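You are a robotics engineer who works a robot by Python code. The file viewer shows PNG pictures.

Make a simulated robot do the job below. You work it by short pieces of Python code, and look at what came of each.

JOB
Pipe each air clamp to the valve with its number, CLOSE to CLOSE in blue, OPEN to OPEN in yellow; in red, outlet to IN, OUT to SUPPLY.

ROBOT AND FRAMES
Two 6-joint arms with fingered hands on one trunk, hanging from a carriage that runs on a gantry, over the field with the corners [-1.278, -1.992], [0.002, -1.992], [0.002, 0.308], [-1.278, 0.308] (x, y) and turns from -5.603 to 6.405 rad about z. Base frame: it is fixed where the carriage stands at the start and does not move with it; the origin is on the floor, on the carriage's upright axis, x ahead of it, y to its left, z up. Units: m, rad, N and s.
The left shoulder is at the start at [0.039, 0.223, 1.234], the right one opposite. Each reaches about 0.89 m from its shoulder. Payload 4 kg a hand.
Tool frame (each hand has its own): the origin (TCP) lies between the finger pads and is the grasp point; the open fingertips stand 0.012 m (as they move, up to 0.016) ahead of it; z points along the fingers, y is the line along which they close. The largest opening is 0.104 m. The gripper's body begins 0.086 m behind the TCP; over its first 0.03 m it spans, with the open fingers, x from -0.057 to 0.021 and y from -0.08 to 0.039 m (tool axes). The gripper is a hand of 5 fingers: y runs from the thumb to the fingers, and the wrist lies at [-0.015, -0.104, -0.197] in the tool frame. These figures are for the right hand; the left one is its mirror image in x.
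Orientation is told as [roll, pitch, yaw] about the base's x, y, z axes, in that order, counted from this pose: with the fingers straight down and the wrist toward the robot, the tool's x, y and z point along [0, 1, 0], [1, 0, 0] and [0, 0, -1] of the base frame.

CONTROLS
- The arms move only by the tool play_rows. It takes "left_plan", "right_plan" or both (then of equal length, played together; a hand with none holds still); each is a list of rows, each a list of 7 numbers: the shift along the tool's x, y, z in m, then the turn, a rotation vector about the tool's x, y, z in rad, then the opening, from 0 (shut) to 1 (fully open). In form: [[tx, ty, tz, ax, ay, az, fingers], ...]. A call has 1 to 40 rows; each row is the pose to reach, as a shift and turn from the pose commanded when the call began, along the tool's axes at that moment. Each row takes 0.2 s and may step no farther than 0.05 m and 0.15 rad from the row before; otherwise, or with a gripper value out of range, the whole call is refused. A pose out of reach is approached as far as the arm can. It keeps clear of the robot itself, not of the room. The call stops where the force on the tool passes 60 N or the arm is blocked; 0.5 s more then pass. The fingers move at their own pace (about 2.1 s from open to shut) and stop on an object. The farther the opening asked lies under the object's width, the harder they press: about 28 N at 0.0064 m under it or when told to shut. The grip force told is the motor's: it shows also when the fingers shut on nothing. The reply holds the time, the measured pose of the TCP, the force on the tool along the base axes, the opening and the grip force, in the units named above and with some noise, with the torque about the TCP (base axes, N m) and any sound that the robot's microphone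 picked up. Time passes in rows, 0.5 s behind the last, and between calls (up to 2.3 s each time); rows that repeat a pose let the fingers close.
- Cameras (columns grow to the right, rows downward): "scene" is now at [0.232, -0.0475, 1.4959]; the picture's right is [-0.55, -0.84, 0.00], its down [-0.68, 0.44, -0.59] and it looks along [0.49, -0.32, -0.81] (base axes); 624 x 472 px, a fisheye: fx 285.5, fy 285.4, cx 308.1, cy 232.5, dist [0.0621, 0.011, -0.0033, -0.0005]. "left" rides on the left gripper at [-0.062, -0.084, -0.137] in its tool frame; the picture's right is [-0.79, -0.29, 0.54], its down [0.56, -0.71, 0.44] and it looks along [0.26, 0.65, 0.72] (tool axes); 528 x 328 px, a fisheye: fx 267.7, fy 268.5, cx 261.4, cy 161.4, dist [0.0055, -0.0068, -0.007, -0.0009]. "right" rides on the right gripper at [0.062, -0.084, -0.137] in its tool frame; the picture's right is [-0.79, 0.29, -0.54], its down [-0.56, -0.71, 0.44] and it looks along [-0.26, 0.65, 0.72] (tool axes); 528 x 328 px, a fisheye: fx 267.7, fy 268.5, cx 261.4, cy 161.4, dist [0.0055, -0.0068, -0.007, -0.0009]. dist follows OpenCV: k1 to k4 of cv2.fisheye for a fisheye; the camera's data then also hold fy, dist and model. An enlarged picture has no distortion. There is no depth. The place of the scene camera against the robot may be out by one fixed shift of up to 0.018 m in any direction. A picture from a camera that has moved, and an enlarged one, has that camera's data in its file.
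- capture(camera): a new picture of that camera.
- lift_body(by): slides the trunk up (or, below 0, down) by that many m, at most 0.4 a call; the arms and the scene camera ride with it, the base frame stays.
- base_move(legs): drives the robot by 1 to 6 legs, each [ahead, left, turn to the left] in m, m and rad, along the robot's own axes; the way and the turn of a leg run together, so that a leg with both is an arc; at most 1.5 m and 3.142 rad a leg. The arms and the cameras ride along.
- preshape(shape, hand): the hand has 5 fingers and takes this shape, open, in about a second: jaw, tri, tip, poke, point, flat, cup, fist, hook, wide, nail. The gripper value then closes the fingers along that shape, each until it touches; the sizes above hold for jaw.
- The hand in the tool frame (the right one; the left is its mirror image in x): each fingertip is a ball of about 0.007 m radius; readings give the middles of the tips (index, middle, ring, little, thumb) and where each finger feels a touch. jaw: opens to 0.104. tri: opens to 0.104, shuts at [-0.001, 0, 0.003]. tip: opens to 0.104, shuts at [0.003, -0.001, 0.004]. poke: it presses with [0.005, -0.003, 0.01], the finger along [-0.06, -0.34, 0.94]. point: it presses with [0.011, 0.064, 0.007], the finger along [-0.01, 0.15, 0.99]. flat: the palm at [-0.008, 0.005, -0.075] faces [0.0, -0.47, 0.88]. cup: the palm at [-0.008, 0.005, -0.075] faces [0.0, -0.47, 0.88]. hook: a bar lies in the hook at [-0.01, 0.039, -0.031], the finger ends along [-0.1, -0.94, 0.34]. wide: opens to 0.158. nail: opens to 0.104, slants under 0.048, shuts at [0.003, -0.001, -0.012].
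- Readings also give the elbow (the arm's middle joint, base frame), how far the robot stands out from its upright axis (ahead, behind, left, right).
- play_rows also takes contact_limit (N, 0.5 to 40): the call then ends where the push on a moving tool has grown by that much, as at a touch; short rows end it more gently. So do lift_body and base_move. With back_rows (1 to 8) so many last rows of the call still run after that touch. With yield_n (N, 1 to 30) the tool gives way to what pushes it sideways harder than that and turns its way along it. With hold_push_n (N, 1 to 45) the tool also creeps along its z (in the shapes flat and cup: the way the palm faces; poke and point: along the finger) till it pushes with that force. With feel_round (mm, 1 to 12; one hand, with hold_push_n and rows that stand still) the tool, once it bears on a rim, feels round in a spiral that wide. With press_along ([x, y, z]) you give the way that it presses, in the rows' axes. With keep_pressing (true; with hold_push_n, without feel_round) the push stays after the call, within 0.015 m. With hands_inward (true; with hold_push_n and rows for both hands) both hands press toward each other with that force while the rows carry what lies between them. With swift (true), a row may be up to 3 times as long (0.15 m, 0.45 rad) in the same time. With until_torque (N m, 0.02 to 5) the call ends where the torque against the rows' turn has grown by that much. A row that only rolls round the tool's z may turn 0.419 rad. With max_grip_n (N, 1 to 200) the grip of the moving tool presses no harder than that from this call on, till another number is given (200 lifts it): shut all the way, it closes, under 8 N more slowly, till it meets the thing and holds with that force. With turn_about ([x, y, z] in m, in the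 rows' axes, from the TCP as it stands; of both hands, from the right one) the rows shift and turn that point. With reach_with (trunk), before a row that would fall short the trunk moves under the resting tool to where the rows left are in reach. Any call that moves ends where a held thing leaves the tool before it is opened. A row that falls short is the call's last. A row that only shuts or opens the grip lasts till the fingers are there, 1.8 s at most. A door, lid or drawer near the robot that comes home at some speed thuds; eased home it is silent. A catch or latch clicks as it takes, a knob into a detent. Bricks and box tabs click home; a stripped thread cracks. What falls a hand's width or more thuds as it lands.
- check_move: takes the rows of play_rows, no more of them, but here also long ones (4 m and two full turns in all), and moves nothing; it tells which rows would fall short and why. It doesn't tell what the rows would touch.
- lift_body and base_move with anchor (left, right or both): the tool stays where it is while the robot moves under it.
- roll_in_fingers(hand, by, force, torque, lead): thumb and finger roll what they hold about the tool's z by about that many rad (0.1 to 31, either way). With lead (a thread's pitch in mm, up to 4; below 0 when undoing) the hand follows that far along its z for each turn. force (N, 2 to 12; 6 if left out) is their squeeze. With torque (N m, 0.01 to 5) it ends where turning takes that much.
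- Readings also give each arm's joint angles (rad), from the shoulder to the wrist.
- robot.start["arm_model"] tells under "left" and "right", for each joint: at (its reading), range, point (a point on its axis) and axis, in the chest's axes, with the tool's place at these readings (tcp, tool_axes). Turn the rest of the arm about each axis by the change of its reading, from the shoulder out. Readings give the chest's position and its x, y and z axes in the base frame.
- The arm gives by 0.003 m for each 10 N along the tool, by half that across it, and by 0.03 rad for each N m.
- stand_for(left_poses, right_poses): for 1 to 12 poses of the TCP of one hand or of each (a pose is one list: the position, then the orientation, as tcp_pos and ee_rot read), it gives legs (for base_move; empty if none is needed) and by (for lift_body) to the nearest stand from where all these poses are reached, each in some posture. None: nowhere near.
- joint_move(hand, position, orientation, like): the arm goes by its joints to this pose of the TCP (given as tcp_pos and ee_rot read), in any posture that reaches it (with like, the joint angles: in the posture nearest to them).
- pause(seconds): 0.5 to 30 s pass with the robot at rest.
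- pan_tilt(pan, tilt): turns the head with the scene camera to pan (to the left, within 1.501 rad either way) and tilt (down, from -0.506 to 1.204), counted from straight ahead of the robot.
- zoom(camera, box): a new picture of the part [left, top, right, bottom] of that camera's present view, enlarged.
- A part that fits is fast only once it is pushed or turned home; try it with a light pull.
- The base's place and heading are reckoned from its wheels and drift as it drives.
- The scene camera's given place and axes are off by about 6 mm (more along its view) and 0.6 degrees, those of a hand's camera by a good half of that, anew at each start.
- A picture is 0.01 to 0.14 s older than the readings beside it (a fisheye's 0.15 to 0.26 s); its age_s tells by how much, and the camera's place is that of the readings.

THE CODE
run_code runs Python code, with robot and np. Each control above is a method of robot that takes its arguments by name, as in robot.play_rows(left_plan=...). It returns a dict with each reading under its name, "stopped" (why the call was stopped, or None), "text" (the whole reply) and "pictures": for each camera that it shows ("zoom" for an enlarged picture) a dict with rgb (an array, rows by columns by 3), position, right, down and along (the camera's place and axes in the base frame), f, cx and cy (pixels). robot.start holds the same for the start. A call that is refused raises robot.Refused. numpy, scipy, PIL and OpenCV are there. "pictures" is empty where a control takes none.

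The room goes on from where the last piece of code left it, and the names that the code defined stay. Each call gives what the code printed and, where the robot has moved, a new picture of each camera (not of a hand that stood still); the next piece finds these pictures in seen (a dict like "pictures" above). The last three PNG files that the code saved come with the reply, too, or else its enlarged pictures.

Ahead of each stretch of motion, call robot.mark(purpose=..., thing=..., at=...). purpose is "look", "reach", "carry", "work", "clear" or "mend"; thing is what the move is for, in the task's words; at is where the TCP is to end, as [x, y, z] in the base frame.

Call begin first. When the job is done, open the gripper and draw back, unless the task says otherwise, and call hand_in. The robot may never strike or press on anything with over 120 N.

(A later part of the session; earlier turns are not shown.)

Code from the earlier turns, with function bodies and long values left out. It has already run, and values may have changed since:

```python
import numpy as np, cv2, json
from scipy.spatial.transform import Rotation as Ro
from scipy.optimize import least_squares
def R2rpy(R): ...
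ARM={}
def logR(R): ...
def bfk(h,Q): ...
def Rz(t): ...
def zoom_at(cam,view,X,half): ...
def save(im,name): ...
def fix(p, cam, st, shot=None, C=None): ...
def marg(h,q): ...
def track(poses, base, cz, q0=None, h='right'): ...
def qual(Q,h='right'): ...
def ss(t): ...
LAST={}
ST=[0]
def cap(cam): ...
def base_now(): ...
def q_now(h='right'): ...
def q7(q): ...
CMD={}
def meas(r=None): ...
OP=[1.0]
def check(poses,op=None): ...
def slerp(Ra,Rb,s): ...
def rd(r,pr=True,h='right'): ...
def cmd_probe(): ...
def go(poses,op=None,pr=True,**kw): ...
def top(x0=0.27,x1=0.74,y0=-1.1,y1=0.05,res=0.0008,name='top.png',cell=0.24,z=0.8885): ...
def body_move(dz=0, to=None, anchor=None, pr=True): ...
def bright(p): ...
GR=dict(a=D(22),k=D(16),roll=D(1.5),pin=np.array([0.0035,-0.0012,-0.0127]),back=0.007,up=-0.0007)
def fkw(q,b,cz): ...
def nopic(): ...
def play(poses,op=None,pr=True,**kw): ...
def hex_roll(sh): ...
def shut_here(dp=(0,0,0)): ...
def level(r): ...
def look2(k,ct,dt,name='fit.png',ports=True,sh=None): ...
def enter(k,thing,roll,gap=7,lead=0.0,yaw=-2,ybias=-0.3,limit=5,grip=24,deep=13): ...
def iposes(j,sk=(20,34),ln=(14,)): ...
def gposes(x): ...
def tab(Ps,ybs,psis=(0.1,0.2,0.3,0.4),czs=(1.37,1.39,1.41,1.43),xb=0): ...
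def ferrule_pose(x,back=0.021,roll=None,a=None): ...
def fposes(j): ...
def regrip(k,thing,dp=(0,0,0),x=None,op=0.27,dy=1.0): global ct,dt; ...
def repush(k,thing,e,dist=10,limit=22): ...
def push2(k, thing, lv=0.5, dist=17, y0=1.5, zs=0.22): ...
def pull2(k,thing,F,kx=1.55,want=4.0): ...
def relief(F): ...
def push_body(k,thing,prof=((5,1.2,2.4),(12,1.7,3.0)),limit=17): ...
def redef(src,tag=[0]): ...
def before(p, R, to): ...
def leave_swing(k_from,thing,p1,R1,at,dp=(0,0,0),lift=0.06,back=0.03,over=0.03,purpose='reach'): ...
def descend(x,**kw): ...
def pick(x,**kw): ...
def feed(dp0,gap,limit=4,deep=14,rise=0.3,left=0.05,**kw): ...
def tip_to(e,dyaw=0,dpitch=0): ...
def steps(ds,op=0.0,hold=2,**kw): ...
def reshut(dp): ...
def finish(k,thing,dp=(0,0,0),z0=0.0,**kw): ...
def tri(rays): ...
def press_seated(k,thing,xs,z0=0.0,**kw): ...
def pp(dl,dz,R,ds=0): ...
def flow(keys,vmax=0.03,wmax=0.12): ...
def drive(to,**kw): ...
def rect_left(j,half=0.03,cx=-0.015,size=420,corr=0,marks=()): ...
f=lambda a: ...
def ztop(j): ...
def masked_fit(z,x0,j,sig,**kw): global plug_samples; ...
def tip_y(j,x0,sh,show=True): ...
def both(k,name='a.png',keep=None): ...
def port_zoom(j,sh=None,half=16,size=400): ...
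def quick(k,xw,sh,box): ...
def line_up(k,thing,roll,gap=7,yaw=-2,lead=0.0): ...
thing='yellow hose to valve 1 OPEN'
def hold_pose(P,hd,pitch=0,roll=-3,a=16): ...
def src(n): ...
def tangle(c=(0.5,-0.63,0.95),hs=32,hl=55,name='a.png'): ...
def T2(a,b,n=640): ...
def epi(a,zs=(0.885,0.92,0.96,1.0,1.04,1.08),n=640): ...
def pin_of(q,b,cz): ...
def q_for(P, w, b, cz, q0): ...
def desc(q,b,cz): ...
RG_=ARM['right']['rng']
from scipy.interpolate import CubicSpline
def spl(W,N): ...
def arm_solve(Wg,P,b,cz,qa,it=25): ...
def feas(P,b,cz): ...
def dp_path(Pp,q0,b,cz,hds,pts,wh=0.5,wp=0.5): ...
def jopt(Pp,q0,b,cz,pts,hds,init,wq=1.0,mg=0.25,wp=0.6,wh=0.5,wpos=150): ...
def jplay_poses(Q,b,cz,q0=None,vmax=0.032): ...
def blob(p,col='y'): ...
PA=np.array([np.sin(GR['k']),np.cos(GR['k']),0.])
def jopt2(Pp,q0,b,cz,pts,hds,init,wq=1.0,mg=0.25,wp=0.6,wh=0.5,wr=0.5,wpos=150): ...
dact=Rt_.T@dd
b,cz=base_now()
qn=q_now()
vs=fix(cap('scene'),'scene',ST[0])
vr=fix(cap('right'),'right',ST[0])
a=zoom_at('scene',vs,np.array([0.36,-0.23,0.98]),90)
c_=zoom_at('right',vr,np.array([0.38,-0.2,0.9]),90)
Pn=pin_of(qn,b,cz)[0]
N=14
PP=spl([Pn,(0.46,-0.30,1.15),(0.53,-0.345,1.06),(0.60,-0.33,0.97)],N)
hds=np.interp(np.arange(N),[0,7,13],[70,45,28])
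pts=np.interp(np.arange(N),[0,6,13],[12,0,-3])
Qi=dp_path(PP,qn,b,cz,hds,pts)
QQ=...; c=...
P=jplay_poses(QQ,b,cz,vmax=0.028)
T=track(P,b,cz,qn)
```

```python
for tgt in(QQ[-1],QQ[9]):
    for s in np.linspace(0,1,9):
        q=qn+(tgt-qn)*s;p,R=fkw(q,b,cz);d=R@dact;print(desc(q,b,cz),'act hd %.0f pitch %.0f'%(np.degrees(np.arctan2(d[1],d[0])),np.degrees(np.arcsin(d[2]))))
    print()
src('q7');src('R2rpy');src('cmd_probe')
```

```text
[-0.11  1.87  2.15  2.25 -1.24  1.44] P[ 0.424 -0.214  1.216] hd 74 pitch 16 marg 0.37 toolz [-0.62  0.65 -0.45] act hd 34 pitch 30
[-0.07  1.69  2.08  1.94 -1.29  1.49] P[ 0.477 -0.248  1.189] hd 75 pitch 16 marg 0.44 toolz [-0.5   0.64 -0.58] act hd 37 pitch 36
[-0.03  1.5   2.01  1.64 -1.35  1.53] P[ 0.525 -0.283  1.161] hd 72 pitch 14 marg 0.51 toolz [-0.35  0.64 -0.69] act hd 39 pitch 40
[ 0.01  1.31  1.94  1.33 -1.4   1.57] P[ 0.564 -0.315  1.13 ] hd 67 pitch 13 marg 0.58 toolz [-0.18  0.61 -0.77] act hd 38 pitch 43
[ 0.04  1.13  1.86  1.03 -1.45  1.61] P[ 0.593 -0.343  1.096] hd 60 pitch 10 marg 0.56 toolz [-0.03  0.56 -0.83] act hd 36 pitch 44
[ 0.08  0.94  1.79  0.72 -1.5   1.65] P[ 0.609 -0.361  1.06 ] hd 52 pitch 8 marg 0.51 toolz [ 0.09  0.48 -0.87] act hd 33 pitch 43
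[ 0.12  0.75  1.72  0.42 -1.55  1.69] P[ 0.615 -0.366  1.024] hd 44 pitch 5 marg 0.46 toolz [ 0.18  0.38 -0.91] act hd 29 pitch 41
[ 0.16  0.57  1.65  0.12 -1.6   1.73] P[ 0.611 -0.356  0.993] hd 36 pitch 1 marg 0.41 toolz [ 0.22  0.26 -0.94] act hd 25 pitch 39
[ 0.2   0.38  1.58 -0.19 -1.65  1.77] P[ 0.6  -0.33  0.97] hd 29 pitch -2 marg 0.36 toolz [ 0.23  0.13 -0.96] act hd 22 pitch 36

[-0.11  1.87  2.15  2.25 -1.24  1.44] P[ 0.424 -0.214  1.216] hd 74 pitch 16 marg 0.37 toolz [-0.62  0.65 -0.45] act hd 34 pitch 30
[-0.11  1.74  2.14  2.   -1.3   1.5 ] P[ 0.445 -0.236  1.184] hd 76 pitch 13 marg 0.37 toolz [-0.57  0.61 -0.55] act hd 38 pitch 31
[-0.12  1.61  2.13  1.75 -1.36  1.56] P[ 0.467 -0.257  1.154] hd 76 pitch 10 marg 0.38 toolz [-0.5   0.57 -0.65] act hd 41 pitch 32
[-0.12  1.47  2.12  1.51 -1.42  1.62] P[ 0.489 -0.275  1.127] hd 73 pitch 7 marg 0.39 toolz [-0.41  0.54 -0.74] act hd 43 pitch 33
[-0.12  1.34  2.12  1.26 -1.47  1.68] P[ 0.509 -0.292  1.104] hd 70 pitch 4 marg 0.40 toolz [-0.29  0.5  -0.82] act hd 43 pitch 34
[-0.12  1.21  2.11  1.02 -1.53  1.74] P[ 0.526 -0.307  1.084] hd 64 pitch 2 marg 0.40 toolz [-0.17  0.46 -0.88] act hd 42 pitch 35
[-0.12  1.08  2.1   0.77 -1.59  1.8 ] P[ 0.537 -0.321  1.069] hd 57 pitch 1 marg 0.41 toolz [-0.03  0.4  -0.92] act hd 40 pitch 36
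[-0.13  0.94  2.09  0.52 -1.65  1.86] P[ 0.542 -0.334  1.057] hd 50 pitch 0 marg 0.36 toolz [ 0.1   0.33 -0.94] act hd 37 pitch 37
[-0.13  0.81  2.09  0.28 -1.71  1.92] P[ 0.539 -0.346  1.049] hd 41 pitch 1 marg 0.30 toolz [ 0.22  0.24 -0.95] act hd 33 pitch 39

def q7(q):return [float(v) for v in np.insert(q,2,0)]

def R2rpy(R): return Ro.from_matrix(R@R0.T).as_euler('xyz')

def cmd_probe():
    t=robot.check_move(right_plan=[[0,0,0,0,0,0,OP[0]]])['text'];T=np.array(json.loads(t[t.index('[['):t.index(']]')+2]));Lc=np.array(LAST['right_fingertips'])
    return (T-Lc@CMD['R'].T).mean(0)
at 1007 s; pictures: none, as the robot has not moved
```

```python
p,R=hold_pose((0.59,-0.335,0.985),28,-2,roll=0,a=18);qt=track([(p,R)],b,cz,QQ[-1])[0];print(desc(qt,b,cz))
robot.mark(purpose='carry',thing=thing,at=[0.655,-0.336,0.925])
r=rd(robot.joint_move(hand='right',position=[float(v) for v in p],orientation=[float(v) for v in R2rpy(R)],like=q7(qt)))
CMD['R']=R.copy();CMD['p']=cmd_probe();print(CMD['p']-p,logR(R@meas()[1].T))
top(0.25,0.74,-0.62,0.06,res=0.0007)
```

```text
[ 0.17  0.41  1.66 -0.16 -1.7   1.79] P[ 0.59  -0.335  0.985] hd 28 pitch -2 marg 0.31 toolz [ 0.24  0.13 -0.96]
Traceback (most recent call last):
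  File "code426", line 3, in <module>
    r=rd(robot.joint_move(hand='right',position=[float(v) for v in p],orientation=[float(v) for v in R2rpy(R)],like=q7(qt)))
         ~~~~~~~~~~~~~~~~^^^^^^^^^^^^^^^^^^^^^^^^^^^^^^^^^^^^^^^^^^^^^^^^^^^^^^^^^^^^^^^^^^^^^^^^^^^^^^^^^^^^^^^^^^^^^^^^^^
Refused: it found no way there; nothing moved
at 1007 s; pictures: scene
```

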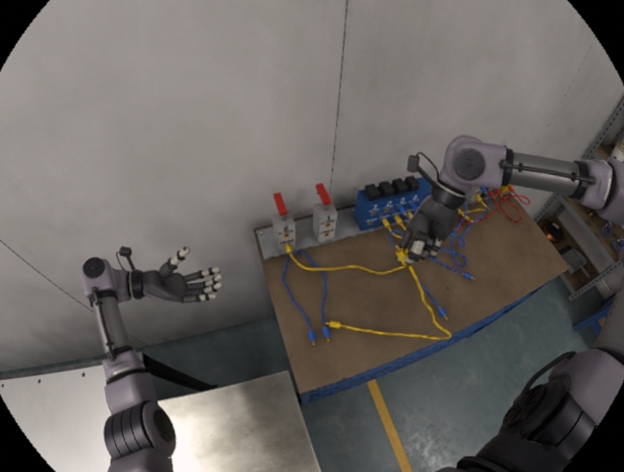

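```python
def jmove(p,R,qt):
    r=rd(robot.joint_move(hand='right',position=[float(v) for v in p],orientation=[float(v) for v in R2rpy(R)],like=q7(qt)))
    CMD['R']=R.copy();CMD['p']=cmd_probe();print(CMD['p']-p,logR(R@meas()[1].T));return r
for P_,hd,pt in[((0.555,-0.34,1.05),38,0),((0.53,-0.33,1.10),48,0)]:
    p,R=hold_pose(P_,hd,pt,roll=0,a=18);qt=track([(p,R)],b,cz,QQ[9])[0];print(desc(qt,b,cz))
    try:
        r=jmove(p,R,qt);break
    except robot.Refused as e:print(e)
top(0.25,0.74,-0.62,0.06,res=0.0007)
```

```text
[ 0.    0.65  2.01  0.11 -1.78  1.8 ] P[ 0.555 -0.34   1.05 ] hd 38 pitch -0 marg 0.22 toolz [ 0.24  0.19 -0.95]
t 1010.6 stop None | tcp [ 0.5543 -0.3394  1.0373] F [-0.2, -1.4, -0.2] w 0.0073 g 12.5 q [-0.87  2.01  2.12  0.7  -1.03  2.99] cz 1.3899
    right_touch: [[0.0062, 0.0077, -0.0103], -, -, -, [0.0014, -0.0064, -0.0133]]
[-0.0002 -0.0004 -0.0003] [ 0.0026 -0.0019 -0.0034]
at 1011 s; pictures: scene, right, top.png
```

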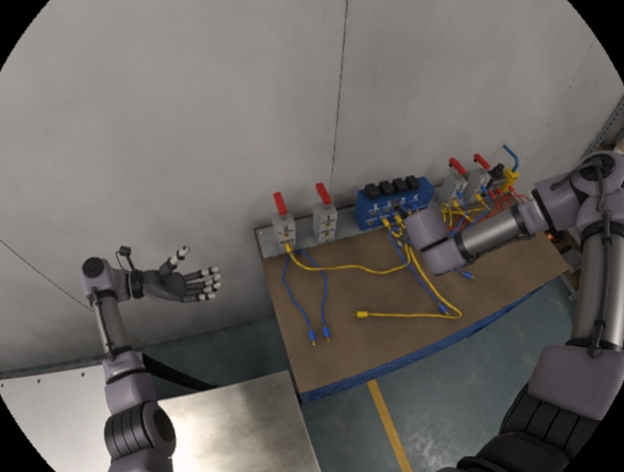

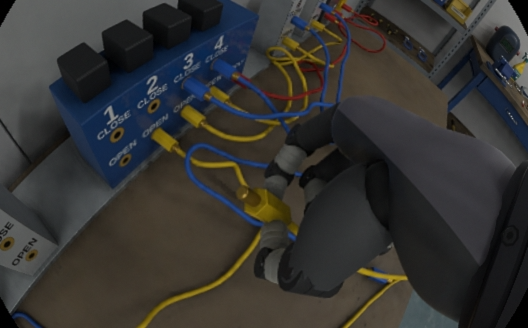

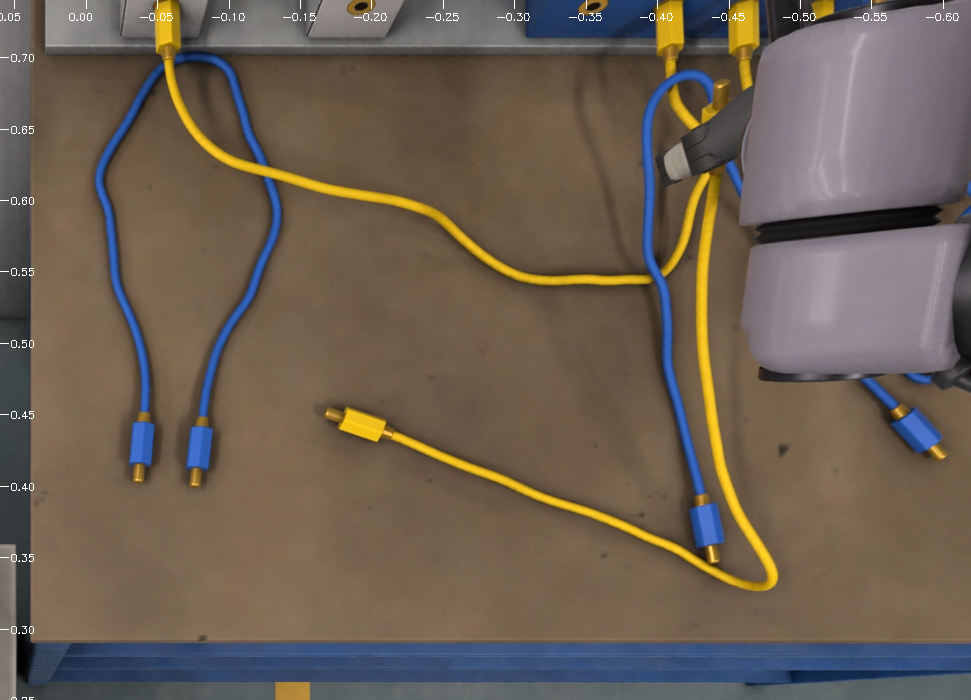

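```python
b,cz=base_now();qn=q_now();print(desc(qn,b,cz))
def detA(Q):
    Q=np.atleast_2d(Q);p,R,Pj,W=bfk('right',Q);J=np.concatenate([np.cross(W,p[:,None]-Pj),W],2);return np.linalg.det(J)*1000
print('axes',np.round(ARM['right']['ax'],2).tolist())
p,R=hold_pose((0.59,-0.33,1.0),22,0,roll=0,a=18);qt=track([(p,R)],b,cz,QQ[-1])[0]
for s in np.linspace(0,1,11):
    q=qn+(qt-qn)*s;print(desc(q,b,cz),'det %.1f'%detA(q)[0])
print(np.round(detA(np.array([[-0.09,1.14,1.24,1.59,-1.69,-1.32],[-0.2,1.59,1.47,1.93,-1.7,-0.9],[-0.36,2.05,1.71,1.97,-1.77,-0.65],[-0.16,2.2,1.7,2.17,-1.75,-0.23]])),1))
```

```text
[-0.87  2.01  2.12  0.7  -1.03  2.99] P[ 0.556 -0.34   1.05 ] hd 38 pitch -0 marg 0.01 toolz [ 0.24  0.19 -0.95]
axes [[0.0, -1.0, 0.0], [-0.59, 0.0, -0.81], [-0.79, 0.2, 0.57], [0.59, 0.5, 0.64], [-0.4, 0.86, -0.3], [0.6, -0.0, -0.8]]
[-0.87  2.01  2.12  0.7  -1.03  2.99] P[ 0.556 -0.34   1.05 ] hd 38 pitch -0 marg 0.01 toolz [ 0.24  0.19 -0.95] det 12.7
[-0.76  1.85  2.07  0.61 -1.11  2.88] P[ 0.577 -0.376  1.075] hd 37 pitch 3 marg 0.12 toolz [ 0.34  0.16 -0.93] det 10.8
[-0.65  1.69  2.03  0.52 -1.18  2.77] P[ 0.588 -0.411  1.093] hd 36 pitch 6 marg 0.23 toolz [ 0.41  0.12 -0.9 ] det 8.1
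[-0.55  1.53  1.99  0.43 -1.26  2.66] P[ 0.592 -0.441  1.102] hd 33 pitch 8 marg 0.35 toolz [ 0.47  0.07 -0.88] det 4.6
[-0.44  1.37  1.94  0.34 -1.33  2.54] P[ 0.59  -0.464  1.1  ] hd 31 pitch 9 marg 0.46 toolz [ 0.5   0.03 -0.87] det 0.5
[-0.33  1.2   1.9   0.25 -1.4   2.43] P[ 0.586 -0.477  1.09 ] hd 27 pitch 9 marg 0.57 toolz [ 0.51 -0.01 -0.86] det -4.3
[-0.23  1.04  1.86  0.17 -1.48  2.32] P[ 0.581 -0.476  1.073] hd 24 pitch 8 marg 0.53 toolz [ 0.49 -0.02 -0.87] det -9.5
[-0.12  0.88  1.81  0.08 -1.55  2.21] P[ 0.579 -0.462  1.051] hd 22 pitch 7 marg 0.46 toolz [ 0.46 -0.02 -0.89] det -15.0
[-0.01  0.72  1.77 -0.01 -1.63  2.09] P[ 0.58  -0.432  1.029] hd 20 pitch 5 marg 0.38 toolz [ 0.41  0.   -0.91] det -20.4
[ 0.09  0.56  1.73 -0.1  -1.7   1.98] P[ 0.584 -0.388  1.01 ] hd 20 pitch 3 marg 0.31 toolz [ 0.36  0.05 -0.93] det -25.6
[ 0.2   0.4   1.68 -0.19 -1.77  1.87] P[ 0.59 -0.33  1.  ] hd 22 pitch 0 marg 0.23 toolz [ 0.29  0.12 -0.95] det -30.3
[-16.7  -1.7  14.   18. ]
at 1011 s; pictures: none, as the robot has not moved
```

```python
def cross_path(Pm,N=12,qt=qt,wr=0.0):
    Pn=pin_of(qn,b,cz)[0];Pe=pin_of(qt,b,cz)[0];Pp=spl([Pn,Pm,Pe],N);Rb=Rz(b[2]);Pc=(Pp-[b[0],b[1],cz])@Rb
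    def res(v):
        Q=np.vstack([v.reshape(N-1,6),qt]);p,R,_,_=bfk('right',Q);A=np.vstack([qn,Q])
        return np.concatenate([((p+R@GR['pin'])-Pc).ravel()*40,np.diff(A,axis=0).ravel(),np.diff(A,2,axis=0).ravel()*3,np.maximum(0,0.25-(RG_[:,1]-Q[2:])).ravel()*10,np.maximum(0,0.25-(Q-RG_[:,0])).ravel()*10])
    f=least_squares(res,(qn+(qt-qn)*np.linspace(0,1,N+1)[1:-1,None]).ravel());return np.vstack([f.x.reshape(N-1,6),qt])
QC=cross_path((0.575,-0.37,1.06))
for q in QC:
    p,R=fkw(q,b,cz);d=R@dact;print(desc(q,b,cz),'det %.1f'%detA(q)[0],'act hd %.0f pitch %.0f'%(np.degrees(np.arctan2(d[1],d[0])),np.degrees(np.arcsin(d[2]))))
def cross_poses(QC,e,n=14,wd=0.12,ph=0.0,dwell=0):
    A=np.vstack([qn,QC]);cs=CubicSpline(np.linspace(0,1,len(A)),A,bc_type='natural');S=np.linspace(0,1,201);dd=detA(cs(S));s0=S[np.argmin(np.abs(dd))]
    q=cs(s0);p,R,Pj,W=bfk('right',q[None]);J=np.cross(W[0,:3],Pj[0,4]-Pj[0,:3]).T;u=np.linalg.svd(J)[0][:,2];u=Rz(b[2])@u;u*=np.sign(-u[1])
    pa,Ra=fkw(qn,b,cz);dp=CMD['p']-pa;out=[]
    SS=[0.5*(t+ss(t)) for t in np.linspace(0,1,n+1)[1:]];i=int(np.argmin(np.abs(np.array(SS)-s0)));SS=np.array(SS);SS[:-1]+=(s0+ph-SS[i])*np.sin(np.pi*SS[:-1]);SS=list(SS[:i])+[SS[i]]*dwell+list(SS[i:])
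    for s in SS:
        p,R=fkw(cs(s),b,cz);out.append((p+dp*(1-s)+u*e*np.exp(-((s-s0)/wd)**2),R))
    return out,s0,u
for e in(0,0.002,0.004,0.007,0.01):
    P,s0,u=cross_poses(QC,e)
    try:print(e,s0,np.round(u,2),check(P,0.0).split('\n')[0][:230])
    except robot.Refused as ex:print(ex)
nopic()
```

```text
[-0.78  1.84  2.1   0.63 -1.02  2.9 ] P[ 0.561 -0.35   1.054] hd 38 pitch 6 marg 0.10 toolz [ 0.29  0.27 -0.92] det 9.8 act hd 30 pitch 44
[-0.7   1.67  2.09  0.56 -1.01  2.8 ] P[ 0.566 -0.358  1.058] hd 38 pitch 11 marg 0.20 toolz [ 0.35  0.33 -0.87] det 6.6 act hd 28 pitch 49
[-0.61  1.5   2.07  0.5  -1.03  2.71] P[ 0.571 -0.365  1.06 ] hd 38 pitch 15 marg 0.29 toolz [ 0.41  0.37 -0.83] det 3.3 act hd 26 pitch 53
[-0.52  1.34  2.05  0.43 -1.07  2.61] P[ 0.575 -0.37   1.06 ] hd 37 pitch 19 marg 0.39 toolz [ 0.47  0.38 -0.8 ] det -0.1 act hd 26 pitch 57
[-0.43  1.19  2.04  0.36 -1.14  2.52] P[ 0.578 -0.372  1.058] hd 36 pitch 21 marg 0.48 toolz [ 0.51  0.37 -0.78] det -3.6 act hd 25 pitch 59
[-0.34  1.05  2.02  0.29 -1.21  2.42] P[ 0.581 -0.371  1.054] hd 34 pitch 22 marg 0.49 toolz [ 0.54  0.35 -0.77] det -7.0 act hd 25 pitch 60
[-0.25  0.91  2.    0.21 -1.3   2.33] P[ 0.584 -0.368  1.048] hd 33 pitch 21 marg 0.52 toolz [ 0.55  0.31 -0.78] det -10.5 act hd 25 pitch 59
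[-0.16  0.79  1.97  0.14 -1.4   2.24] P[ 0.585 -0.362  1.04 ] hd 30 pitch 19 marg 0.55 toolz [ 0.54  0.27 -0.79] det -14.0 act hd 23 pitch 58
[-0.07  0.67  1.92  0.06 -1.49  2.14] P[ 0.587 -0.356  1.031] hd 28 pitch 16 marg 0.51 toolz [ 0.51  0.23 -0.83] det -17.7 act hd 22 pitch 55
[ 0.02  0.57  1.86 -0.02 -1.59  2.05] P[ 0.588 -0.348  1.021] hd 26 pitch 12 marg 0.42 toolz [ 0.46  0.19 -0.86] det -21.7 act hd 19 pitch 51
[ 0.11  0.47  1.78 -0.1  -1.69  1.96] P[ 0.59  -0.339  1.01 ] hd 24 pitch 7 marg 0.32 toolz [ 0.39  0.15 -0.91] det -25.9 act hd 17 pitch 45
[ 0.2   0.4   1.68 -0.19 -1.77  1.87] P[ 0.59 -0.33  1.  ] hd 22 pitch 0 marg 0.23 toolz [ 0.29  0.12 -0.95] det -30.3 act hd 15 pitch 38
0 0.33 [-0.71 -0.52  0.47] every row is in reach
0.002 0.33 [-0.71 -0.52  0.47] right hand would fall short: row 5 (row 5: the arm can't take that pose from this posture; short by 0.004 m and 0.035 rad; another posture of the arm reaches the last pose; with reach_with the robot looks for a place from which th
0.004 0.33 [-0.71 -0.52  0.47] right hand would fall short: row 5 (row 5: the arm can't take that pose from this posture; short by 0.006 m and 0.052 rad; another posture of the arm reaches the last pose; with reach_with the robot looks for a place from which th
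0.007 0.33 [-0.71 -0.52  0.47] right hand would fall short: row 5 (row 5: the arm can't take that pose from this posture; short by 0.009 m and 0.07 rad; another posture of the arm reaches the last pose; with reach_with the robot looks for a place from which the
0.01 0.33 [-0.71 -0.52  0.47] right hand would fall short: row 5, 6 (row 5: the arm can't take that pose from this posture; short by 0.01 m and 0.087 rad; another posture of the arm reaches the last pose; with reach_with the robot looks for a place from which
at 1011 s; pictures: scene, n.png
```

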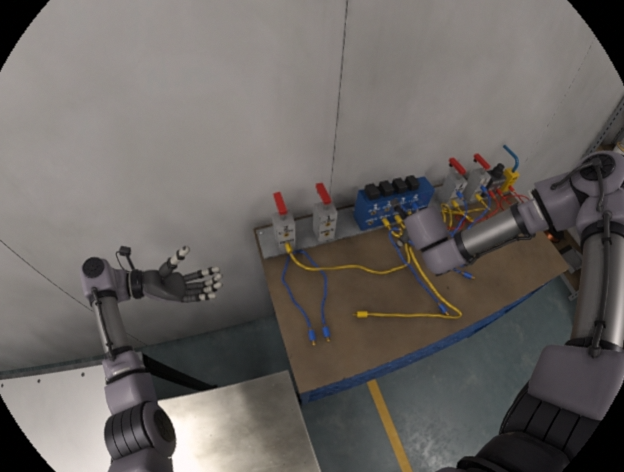

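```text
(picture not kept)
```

```python
P,s0,u=cross_poses(QC,0.0)
robot.mark(purpose='carry',thing=thing,at=[0.655,-0.336,0.925])
r=go(P,0.0);b,cz=base_now();qn=q_now();print(desc(qn,b,cz),detA(qn))
top(0.25,0.74,-0.62,0.06,res=0.0007)
```

```text
t 1014.3 stop None | tcp [ 0.5923 -0.3429  0.9966] F [-0.1, -0.8, 0.0] w 0.0073 g 12.6 q [-1.05  2.38  1.86  1.22 -0.73  3.03] cz 1.3801
    right_touch: [[0.0057, 0.0077, -0.0117], -, -, -, [0.0011, -0.0068, -0.0132]]
[-1.05  2.38  1.86  1.22 -0.73  3.03] P[ 0.594 -0.344  1.009] hd 25 pitch -5 marg -0.03 toolz [ 0.16  0.2  -0.97] [17.5338]
at 1014 s; pictures: scene, right, top.png
```

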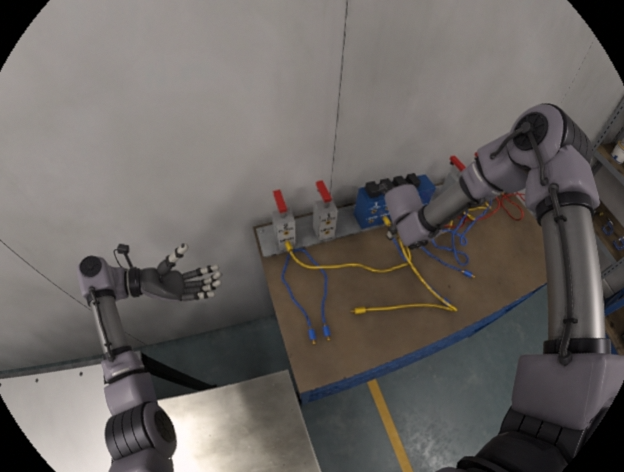

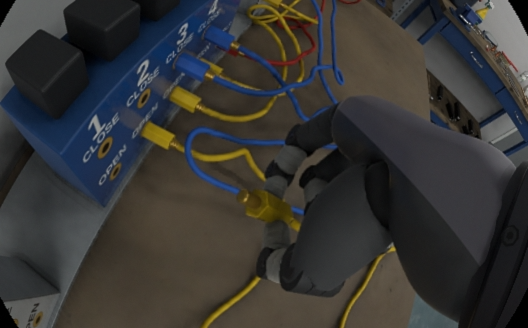

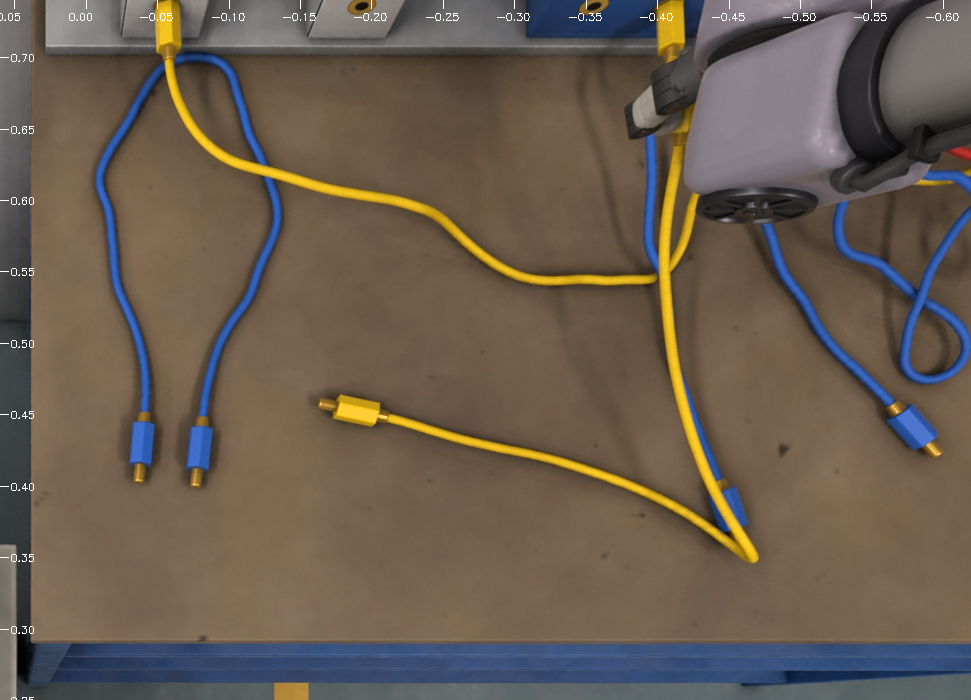

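```python
print(LAST['right_elbow'],CMD['p']-meas()[0])
done=False;robot.mark(purpose='mend',thing='yellow hose to valve 1 OPEN: bring the elbow down',at=[0.58,-0.33,1.03])
for P_,hd,pt in[((0.58,-0.33,1.02),8,10),((0.56,-0.33,1.06),5,15),((0.54,-0.33,1.09),0,15)]:
    p,R=hold_pose(P_,hd,pt,roll=0,a=18);qt=track([(p,R)],b,cz,QC[-1])[0];qh=track([(p,R)],b,cz,qn);print(desc(qt,b,cz),None if qh is None else np.round(qh[0],2))
    for s in(0.25,0.5,0.75):print('      ',desc(qn+(qt-qn)*s,b,cz))
    if qh is not None and marg('right',qh[0])>-0.15:continue
    try:
        r=jmove(p,R,qt);done=True;break
    except robot.Refused as e:print(e)
nopic()
```

```text
[0.3837, -0.3427, 1.4793] [-0.002   0.0134 -0.0098]
[ 0.17  0.39  1.8  -0.22 -1.85  2.15] P[ 0.58 -0.33  1.02] hd 8 pitch 10 marg 0.16 toolz [ 0.46  0.07 -0.88] [-1.06  2.39  2.01  0.95 -0.9   3.72]
       [-0.74  1.88  1.85  0.86 -1.01  2.81] P[ 0.606 -0.456  1.071] hd 25 pitch 3 marg 0.19 toolz [ 0.34  0.12 -0.93]
       [-0.44  1.39  1.83  0.5  -1.29  2.59] P[ 0.585 -0.505  1.068] hd 21 pitch 9 marg 0.41 toolz [ 0.47  0.04 -0.88]
       [-0.13  0.89  1.81  0.14 -1.57  2.37] P[ 0.573 -0.464  1.031] hd 14 pitch 11 marg 0.44 toolz [ 0.51 -0.   -0.86]
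it found no way there; nothing moved
[ 0.13  0.44  1.97 -0.2  -1.94  2.24] P[ 0.56 -0.33  1.06] hd 5 pitch 15 marg 0.07 toolz [ 0.54  0.05 -0.84] [-0.91  2.25  2.16  0.87 -1.08  3.77]
       [-0.76  1.89  1.89  0.87 -1.03  2.83] P[ 0.595 -0.442  1.064] hd 25 pitch 2 marg 0.17 toolz [ 0.32  0.13 -0.94]
       [-0.46  1.41  1.91  0.51 -1.33  2.64] P[ 0.577 -0.477  1.07 ] hd 22 pitch 9 marg 0.37 toolz [ 0.46  0.06 -0.89]
       [-0.17  0.92  1.94  0.16 -1.63  2.44] P[ 0.565 -0.439  1.056] hd 14 pitch 14 marg 0.37 toolz [ 0.54  0.01 -0.84]
it found no way there; nothing moved
[ 0.15  0.44  2.04 -0.22 -2.09  2.27] P[ 0.54 -0.33  1.09] hd 0 pitch 15 marg -0.08 toolz [ 0.54  0.   -0.84] [-0.8   2.21  2.26  0.97 -1.19  3.77]
       [-0.75  1.89  1.91  0.86 -1.07  2.84] P[ 0.591 -0.44   1.067] hd 25 pitch 1 marg 0.16 toolz [ 0.31  0.11 -0.94]
       [-0.45  1.41  1.95  0.5  -1.41  2.65] P[ 0.572 -0.471  1.081] hd 21 pitch 8 marg 0.35 toolz [ 0.46  0.02 -0.89]
       [-0.15  0.92  2.    0.14 -1.75  2.46] P[ 0.556 -0.433  1.078] hd 12 pitch 14 marg 0.26 toolz [ 0.54 -0.04 -0.84]
it found no way there; nothing moved
at 1014 s; pictures: scene, n.png
```

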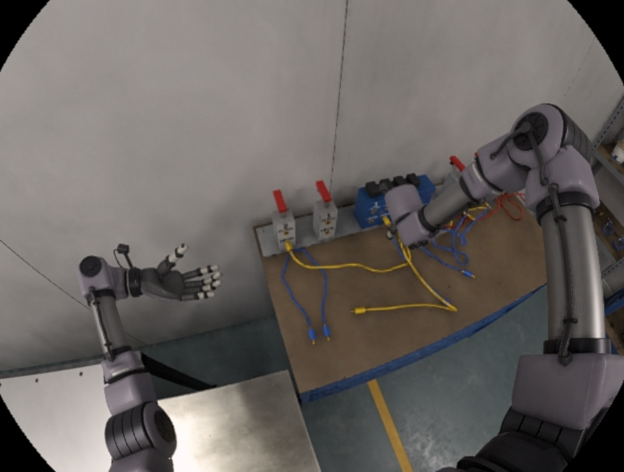

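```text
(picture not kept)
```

```python
cands=[]
for P_ in[(0.60,-0.36,1.02),(0.60,-0.39,1.04),(0.59,-0.42,1.06)]:
    for hd in(0,10):
        for pt in(5,20):
            for ro in(-20,0,20):
                p,R=hold_pose(P_,hd,pt,roll=ro,a=18);qt=track([(p,R)],b,cz,np.array([-0.05,0.7,1.8,0.05,-1.5,2.3]));qh=track([(p,R)],b,cz,qn)
                if qt is None or detA(qt[0])[0]>-6:continue
                if qh is not None and detA(qh[0])[0]>0 and marg('right',qh[0])>-0.1:continue
                cands.append((marg('right',qt[0]),P_,hd,pt,ro,p,R,qt[0]))
cands.sort(key=lambda a:-a[0])
for c in cands[:8]:print(c[1:5],desc(c[7],b,cz),'mid',np.round(pin_of((qn+c[7])/2,b,cz)[0],3))
```

```text
((0.6, -0.36, 1.02), 10, 20, 20) [ 0.07  0.35  1.68 -0.61 -1.48  2.22] P[ 0.6  -0.36  1.02] hd 17 pitch 19 marg 0.53 toolz [ 0.65 -0.16 -0.74] mid [ 0.607 -0.51   1.07 ]
((0.6, -0.39, 1.04), 10, 20, 20) [ 0.05  0.46  1.73 -0.5  -1.52  2.23] P[ 0.6  -0.39  1.04] hd 17 pitch 19 marg 0.49 toolz [ 0.65 -0.16 -0.74] mid [ 0.61  -0.503  1.08 ]
((0.59, -0.42, 1.06), 10, 20, 20) [-0.02  0.61  1.8  -0.37 -1.56  2.28] P[ 0.59 -0.42  1.06] hd 17 pitch 19 marg 0.45 toolz [ 0.65 -0.16 -0.74] mid [ 0.608 -0.492  1.085]
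((0.6, -0.36, 1.02), 10, 20, -20) [ 0.    0.81  1.87  0.49 -1.56  2.53] P[ 0.6  -0.36  1.02] hd 3 pitch 19 marg 0.45 toolz [ 0.56  0.37 -0.74] mid [ 0.586 -0.468  1.064]
((0.59, -0.42, 1.06), 10, 20, 0) [-0.08  0.88  1.91  0.22 -1.59  2.5 ] P[ 0.59 -0.42  1.06] hd 10 pitch 20 marg 0.41 toolz [ 0.61  0.11 -0.79] mid [ 0.594 -0.468  1.078]
((0.6, -0.36, 1.02), 0, 20, 20) [ 0.16  0.29  1.58 -0.69 -1.59  2.3 ] P[ 0.6  -0.36  1.02] hd 7 pitch 19 marg 0.41 toolz [ 0.62 -0.27 -0.74] mid [ 0.609 -0.54   1.084]
((0.6, -0.39, 1.04), 10, 20, -20) [-0.07  0.99  1.88  0.65 -1.47  2.6 ] P[ 0.6  -0.39  1.04] hd 3 pitch 19 marg 0.40 toolz [ 0.56  0.37 -0.74] mid [ 0.591 -0.459  1.073]
((0.6, -0.36, 1.02), 10, 20, 0) [ 0.07  0.53  1.81 -0.1  -1.62  2.31] P[ 0.6  -0.36  1.02] hd 10 pitch 20 marg 0.39 toolz [ 0.61  0.11 -0.79] mid [ 0.594 -0.489  1.066]
at 1014 s; pictures: none, as the robot has not moved
```

```python
for c in(cands[7],cands[3],cands[4]):
    try:
        r=jmove(c[5],c[6],c[7]);b,cz=base_now();qn=q_now();print(desc(qn,b,cz),detA(qn));break
    except robot.Refused as e:print(e)
nopic()
```

```text
it found no way there; nothing moved
t 1019.0 stop None | tcp [ 0.5894 -0.3844  1.0165] F [0.2, 1.1, -0.5] w 0.0066 g 12.5 q [-0.67  1.73  1.92  1.   -0.78  3.03] cz 1.3704
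    right_touch: [[0.0062, 0.0067, -0.0117], -, -, -, [0.0004, -0.0074, -0.0131]]
[-0.011  -0.0335  0.0092] [-0.0481 -0.0351 -0.0714]
[-0.67  1.73  1.92  1.   -0.78  3.03] P[ 0.589 -0.391  1.029] hd 6 pitch 17 marg -0.03 toolz [ 0.5   0.45 -0.74] [6.1735]
at 1019 s; pictures: scene, right, n.png
```

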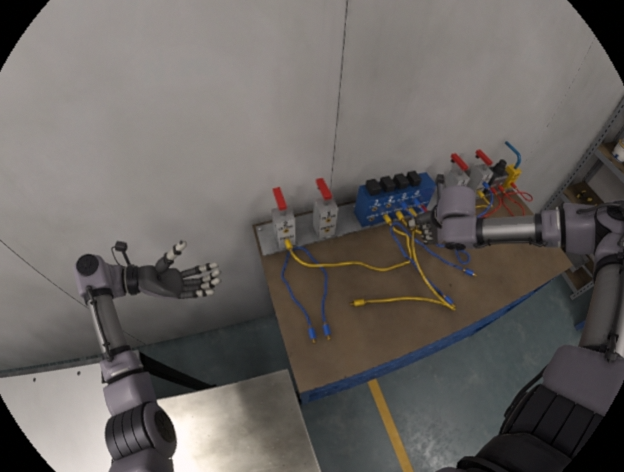

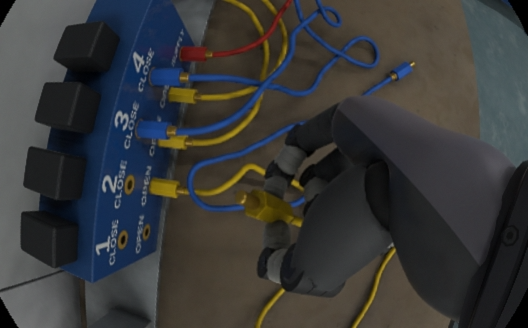

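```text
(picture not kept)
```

```python
def cmd_full():
    t=robot.check_move(right_plan=[[0,0,0,0,0,0,OP[0]]])['text'];T=np.array(json.loads(t[t.index('[['):t.index(']]')+2]));Lc=np.array(LAST['right_fingertips']);print(t[:150])
    Rr=Ro.align_vectors(T-T.mean(0),Lc-Lc.mean(0))[0].as_matrix();return (T-Lc@Rr.T).mean(0),Rr
pc_,Rc_=cmd_full();pm,Rm=meas();print('aim-meas',pc_-pm,logR(Rc_@Rm.T),'aim-CMD',logR(Rc_@CMD['R'].T))
print(LAST['text'][-600:])
```

```text
every row is in reach
right fingertips at the last pose, as now bent (base frame): [[0.59, -0.4, 1.023], [0.553, -0.405, 1.058], [0.536, -0.4, 1.059],
aim-meas [0.0024 0.0003 0.0012] [ 0.004  -0.0168  0.0016] aim-CMD [0.0515 0.0182 0.0735]
1, 0.0092, -0.0121], [-0.0099, -0.0022, -0.0587], [-0.0273, -0.004, -0.0657], [-0.0422, -0.0061, -0.0714], [-0.003, -0.0104, -0.0139]]
right_touch: [[0.0062, 0.0067, -0.0117], -, -, -, [0.0004, -0.0074, -0.0131]]
right_joint angles: [-0.672, 1.73, 0.0, 1.92, 1.0, -0.778, 3.03]
right_elbow: [0.2452, -0.4852, 1.3954]
trunk travel left (down, up): [-0.543, 0.257]
robot x, y, heading: [-0.0012, 0.0264, 0.276]
stands out: [0.725, 0.094, 0.283, 0.631]
chest position: [-0.0002, 0.0288, 1.3704]
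chest axes: [[0.9633, 0.2684, 0.0], [-0.2684, 0.9633, 0.0], [0.0, 0.0, 1.0]]
head pan, tilt: [-0.578, 0.944]
at 1019 s; pictures: scene
```

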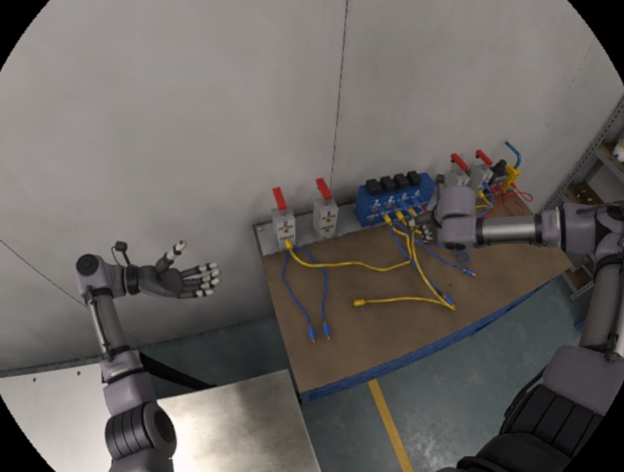

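```python
CMD['p'],CMD['R']=meas();CMD['p']=cmd_probe();b,cz=base_now();qn=q_now()
LO,HI=RG_[:,0]-0.03,RG_[:,1]+0.03
def simik(poses,q0,p0,R0_,lam,wo,it,wt=30,sub=2,vlim=0.25):
    q=q0.copy();z=cz;Rb=Rz(b[2]);pa,Ra=p0,R0_;out=[]
    for p,R in list(poses)+[poses[-1]]*2:
        for j in range(sub):
            s=(j+1)/sub;pt=pa+(p-pa)*s;Rt=slerp(Ra,R,s);qs=q.copy()
            for _ in range(it):
                pc,Rc,Pj,W=bfk('right',q[None]);e=np.r_[Rb.T@(pt-[b[0],b[1],z])-pc[0],wo*logR(Rb.T@Rt@Rc[0].T)]
                J=np.c_[np.r_[np.cross(W[0],pc[0]-Pj[0]).T,wo*W[0].T],[0,0,1/wt,0,0,0]];act=np.ones(7,bool)
                for _ in range(2):
                    d=np.zeros(7);Ja=J[:,act];d[act]=np.linalg.solve(Ja.T@Ja+lam**2*np.eye(act.sum()),Ja.T@e)
                    bad=((q>=HI-1e-6)&(d[:6]>0))|((q<=LO+1e-6)&(d[:6]<0))
                    if not bad.any():break
                    act[:6]&=~bad
                q=np.clip(np.clip(q+d[:6],qs-vlim,qs+vlim),LO,HI);z+=d[6]/wt
        pa,Ra=p,R;out.append(q.copy())
    return np.array(out)
def make(q6,e,tang=0.0,n=16):
    # joint path: fold with the wrist roll beyond its limit, then down the low branch
    p,R=hold_pose((0.605,-0.335,0.99),8,8,roll=0,a=18);qt=track([(p,R)],b,cz,np.array([0.1,0.45,1.7,-0.1,-1.7,2.2]))[0]
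    N=12;Pp=spl([pin_of(qn,b,cz)[0],(0.598,-0.385,1.03),pin_of(qt,b,cz)[0]],N);Pc=(Pp-[b[0],b[1],cz])@Rz(b[2])
    def res(v):
        Q=np.vstack([v.reshape(N-1,6),qt]);p,R,_,_=bfk('right',Q);A=np.vstack([qn,Q])
        return np.concatenate([((p+R@GR['pin'])-Pc).ravel()*40,np.diff(A,axis=0).ravel(),np.diff(A,2,axis=0).ravel()*3,[(Q[2,5]-q6)*10,detA(Q[2])[0]*1.0]])
    f=least_squares(res,(qn+(qt-qn)*np.linspace(0,1,N+1)[1:-1,None]).ravel());QC=np.vstack([f.x.reshape(N-1,6),qt])
    return QC,cross_poses(QC,e,n=n,dwell=1)[0]
PAR=[(l,w,i,wt) for l in(0.01,0.03,0.08) for w in(0.2,0.5) for i in(1,4) for wt in(5,30)]
for q6 in(2.8,3.05,3.2,3.35):
    for e in(0,0.005,0.012):
        QC,P=make(q6,e);ok=[detA(simik(P,qn,CMD['p'],CMD['R'],*a)[-1])[0]<0 for a in PAR];print(q6,e,''.join('1' if o else '.' for o in ok))
```

```text
2.8 0 ........................
2.8 0.005 .1.1.1.1.1.1.1.1...1...1
2.8 0.012 .1.1.1.1.1.1.1.1.1.1.1.1
3.05 0 .1.1.1.1.1.1.1.1.1.1.1.1
3.05 0.005 .1.1.1.1.1.1.1.1.1.1.1.1
3.05 0.012 .1.1.1.1.1.1.1.1.1.1.1.1
3.2 0 111111111111111111111111
3.2 0.005 111111111111111111111111
3.2 0.012 111111111111111111111111
3.35 0 111111111111111111111111
3.35 0.005 111111111111111111111111
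3.35 0.012 111111111111111111111111
at 1019 s; pictures: scene
```

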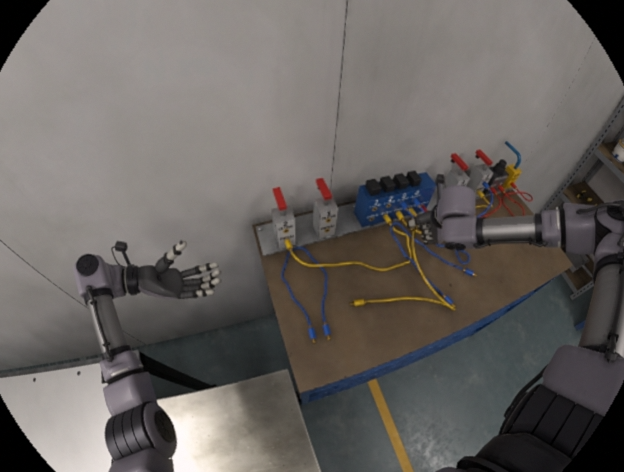

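```python
QC,P=make(3.3,0.005);S_=simik(P,qn,CMD['p'],CMD['R'],0.03,0.35,2,5)
for (p,R),q in zip(P,S_):print(np.round(p+R@GR['pin'],3),np.round(q,2),'%.1f'%detA(q)[0])
print(check(P,0.0).split('\n')[0][:300])
i=int(np.argmax(detA(S_)<-6))+1;print(i)
r=play(P[:i],0.0);b,cz=base_now();print(desc(q_now(),b,cz),detA(q_now()))
```

```text
[ 0.59  -0.389  1.029] [-0.6   1.65  1.94  0.98 -0.83  3.03] 4.5
[ 0.593 -0.387  1.03 ] [-0.51  1.53  1.94  0.94 -0.89  3.03] 2.1
[ 0.595 -0.386  1.031] [-0.43  1.39  1.94  0.88 -0.94  3.03] -1.2
[ 0.596 -0.384  1.032] [-0.38  1.24  1.91  0.8  -0.95  3.03] -4.8
[ 0.597 -0.382  1.033] [-0.35  1.12  1.88  0.72 -0.93  3.03] -8.1
[ 0.597 -0.382  1.033] [-0.35  1.12  1.88  0.72 -0.93  3.03] -8.1
[ 0.601 -0.377  1.03 ] [-0.32  1.03  1.86  0.64 -0.9   3.03] -10.2
[ 0.605 -0.372  1.026] [-0.3   0.97  1.86  0.56 -0.9   3.03] -11.4
[ 0.607 -0.368  1.022] [-0.28  0.94  1.88  0.47 -0.95  3.02] -11.9
[ 0.608 -0.363  1.019] [-0.25  0.9   1.91  0.38 -1.05  2.97] -12.5
[ 0.609 -0.358  1.014] [-0.19  0.84  1.94  0.31 -1.2   2.88] -13.4
[ 0.608 -0.354  1.01 ] [-0.1   0.77  1.95  0.23 -1.37  2.75] -15.0
[ 0.608 -0.349  1.005] [-0.01  0.67  1.94  0.14 -1.53  2.6 ] -17.4
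[ 0.607 -0.345  1.   ] [ 0.08  0.58  1.9   0.04 -1.66  2.44] -20.3
[ 0.607 -0.341  0.996] [ 0.16  0.5   1.83 -0.06 -1.76  2.3 ] -23.6
[ 0.606 -0.338  0.992] [ 0.23  0.44  1.76 -0.15 -1.82  2.18] -26.8
[ 0.605 -0.335  0.99 ] [ 0.28  0.4   1.7  -0.22 -1.87  2.09] -29.3
right hand would fall short: row 1, 2, 3, 4, 5, 6, 7, 8, 9, 10, 11, 12, 13, 14, 15, 16, 17 (row 1: joint 6 at its end (1 is at the shoulder); short by 0.003 m and 0.07 rad; another posture of the arm reaches the last pose; with reach_with the robot looks for a place from which the rows are in reach)
5
t 1019.9 stop None | tcp [ 0.5898 -0.3858  1.0175] F [0.0, 0.0, -1.0] w 0.0066 g 12.5 q [-0.66  1.72  1.92  1.   -0.79  3.02] cz 1.3704
    right_touch: [[0.0055, 0.0067, -0.012], -, -, -, [0.0, -0.007, -0.0128]]
    right hand out of reach, approached as far as the arm can: row 1 (row 1: joint 6 at its end (1 is at the shoulder); short by 0.003 m and 0.07 rad)
[-0.66  1.72  1.92  1.   -0.79  3.02] P[ 0.588 -0.392  1.029] hd 6 pitch 17 marg -0.01 toolz [ 0.5   0.45 -0.74] [5.9402]
at 1020 s; pictures: scene
```

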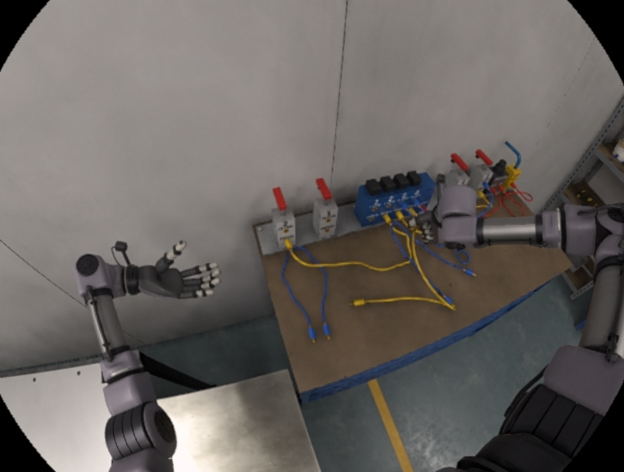

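```python
pc_,Rc_=cmd_full();pm,Rm=meas();print('aim-meas',pc_-pm,logR(Rc_@Rm.T))
CMD['p'],CMD['R']=meas();CMD['p']=cmd_probe();b,cz=base_now();qn=q_now()
def make(q6f,dl,q6l,e,n=18,dwell=0):
    p,R=hold_pose((0.61,-0.335,0.985),8,8,roll=0,a=18);qt=track([(p,R)],b,cz,np.array([0.1,0.45,1.7,-0.1,-1.7,2.2]))[0]
    N=14;Pp=spl([pin_of(qn,b,cz)[0],(0.602,-0.38,1.03),pin_of(qt,b,cz)[0]],N);Pc=(Pp-[b[0],b[1],cz])@Rz(b[2])
    def res(v):
        Q=np.vstack([v.reshape(N-1,6),qt]);p,R,_,_=bfk('right',Q);A=np.vstack([qn,Q])
        return np.concatenate([((p+R@GR['pin'])-Pc).ravel()*40,np.diff(A,axis=0).ravel(),np.diff(A,2,axis=0).ravel()*3,np.maximum(0,Q[:,5]-q6l)*30,[(Q[2,5]-q6f)*10,detA(Q[2])[0],(Q[5,5]-q6l)*10,(Q[6,5]-q6l)*10,(detA(Q[5])[0]-dl)*0.5,(detA(Q[6])[0]-dl*1.2)*0.5]])
    f=least_squares(res,(qn+(qt-qn)*np.linspace(0,1,N+1)[1:-1,None]).ravel());QC=np.vstack([f.x.reshape(N-1,6),qt])
    return QC,cross_poses(QC,e,n=n,dwell=dwell)[0]
PAR=[(l,w,i,wt) for l in(0.02,0.08) for w in(0.15,0.5) for i in(1,4) for wt in(2,5)];RES=[]
for q6f in(2.8,2.93):
  for dl in(-4,-6,-8):
    for e in(-0.001,0,0.001):
        QC,P=make(q6f,dl,2.95,e);ok=[detA(simik(P,qn,CMD['p'],CMD['R'],*a)[-1])[0]<0 for a in PAR];t=check(P,0.0).split('\n')[0][:110];RES.append((q6f,dl,e,QC,P));print(q6f,dl,e,''.join('1' if o else '.' for o in ok),t)
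nopic()
```

```text
every row is in reach
right fingertips at the last pose, as now bent (base frame): [[0.59, -0.4, 1.023], [0.553, -0.405, 1.058], [0.536, -0.4, 1.059],
aim-meas [0.002  0.0017 0.0002] [ 0.001  -0.0163  0.0026]
2.8 -4 -0.001 ................ every row is in reach
2.8 -4 0 ................ every row is in reach
2.8 -4 0.001 ................ every row is in reach
2.8 -6 -0.001 .1.1.1.1...1.1.1 right hand would fall short: row 7 (row 7: joint 6 at its end (1 is at the shoulder); short by 0.006 m and 0.0
2.8 -6 0 .1.1.1.1...1.1.1 every row is in reach
2.8 -6 0.001 .1.1.1.1...1.1.1 every row is in reach
2.8 -8 -0.001 11111111.1111111 every row is in reach
2.8 -8 0 11111111.1111111 every row is in reach
2.8 -8 0.001 11111111.1111111 every row is in reach
2.93 -4 -0.001 ................ every row is in reach
2.93 -4 0 ................ every row is in reach
2.93 -4 0.001 ................ every row is in reach
2.93 -6 -0.001 .1.1.1.1...1.1.1 every row is in reach
2.93 -6 0 .1.1.1.1...1.1.1 every row is in reach
2.93 -6 0.001 .1.1.1.1...1.1.1 every row is in reach
2.93 -8 -0.001 11111111.1111111 every row is in reach
2.93 -8 0 11111111.1111111 every row is in reach
2.93 -8 0.001 11111111.1111111 every row is in reach
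at 1020 s; pictures: scene, n.png
```

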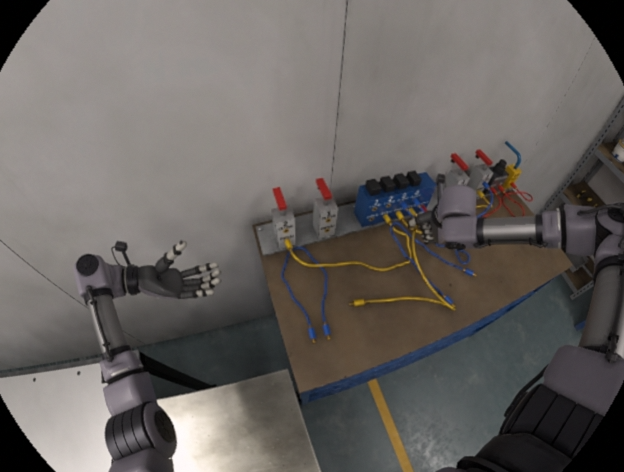

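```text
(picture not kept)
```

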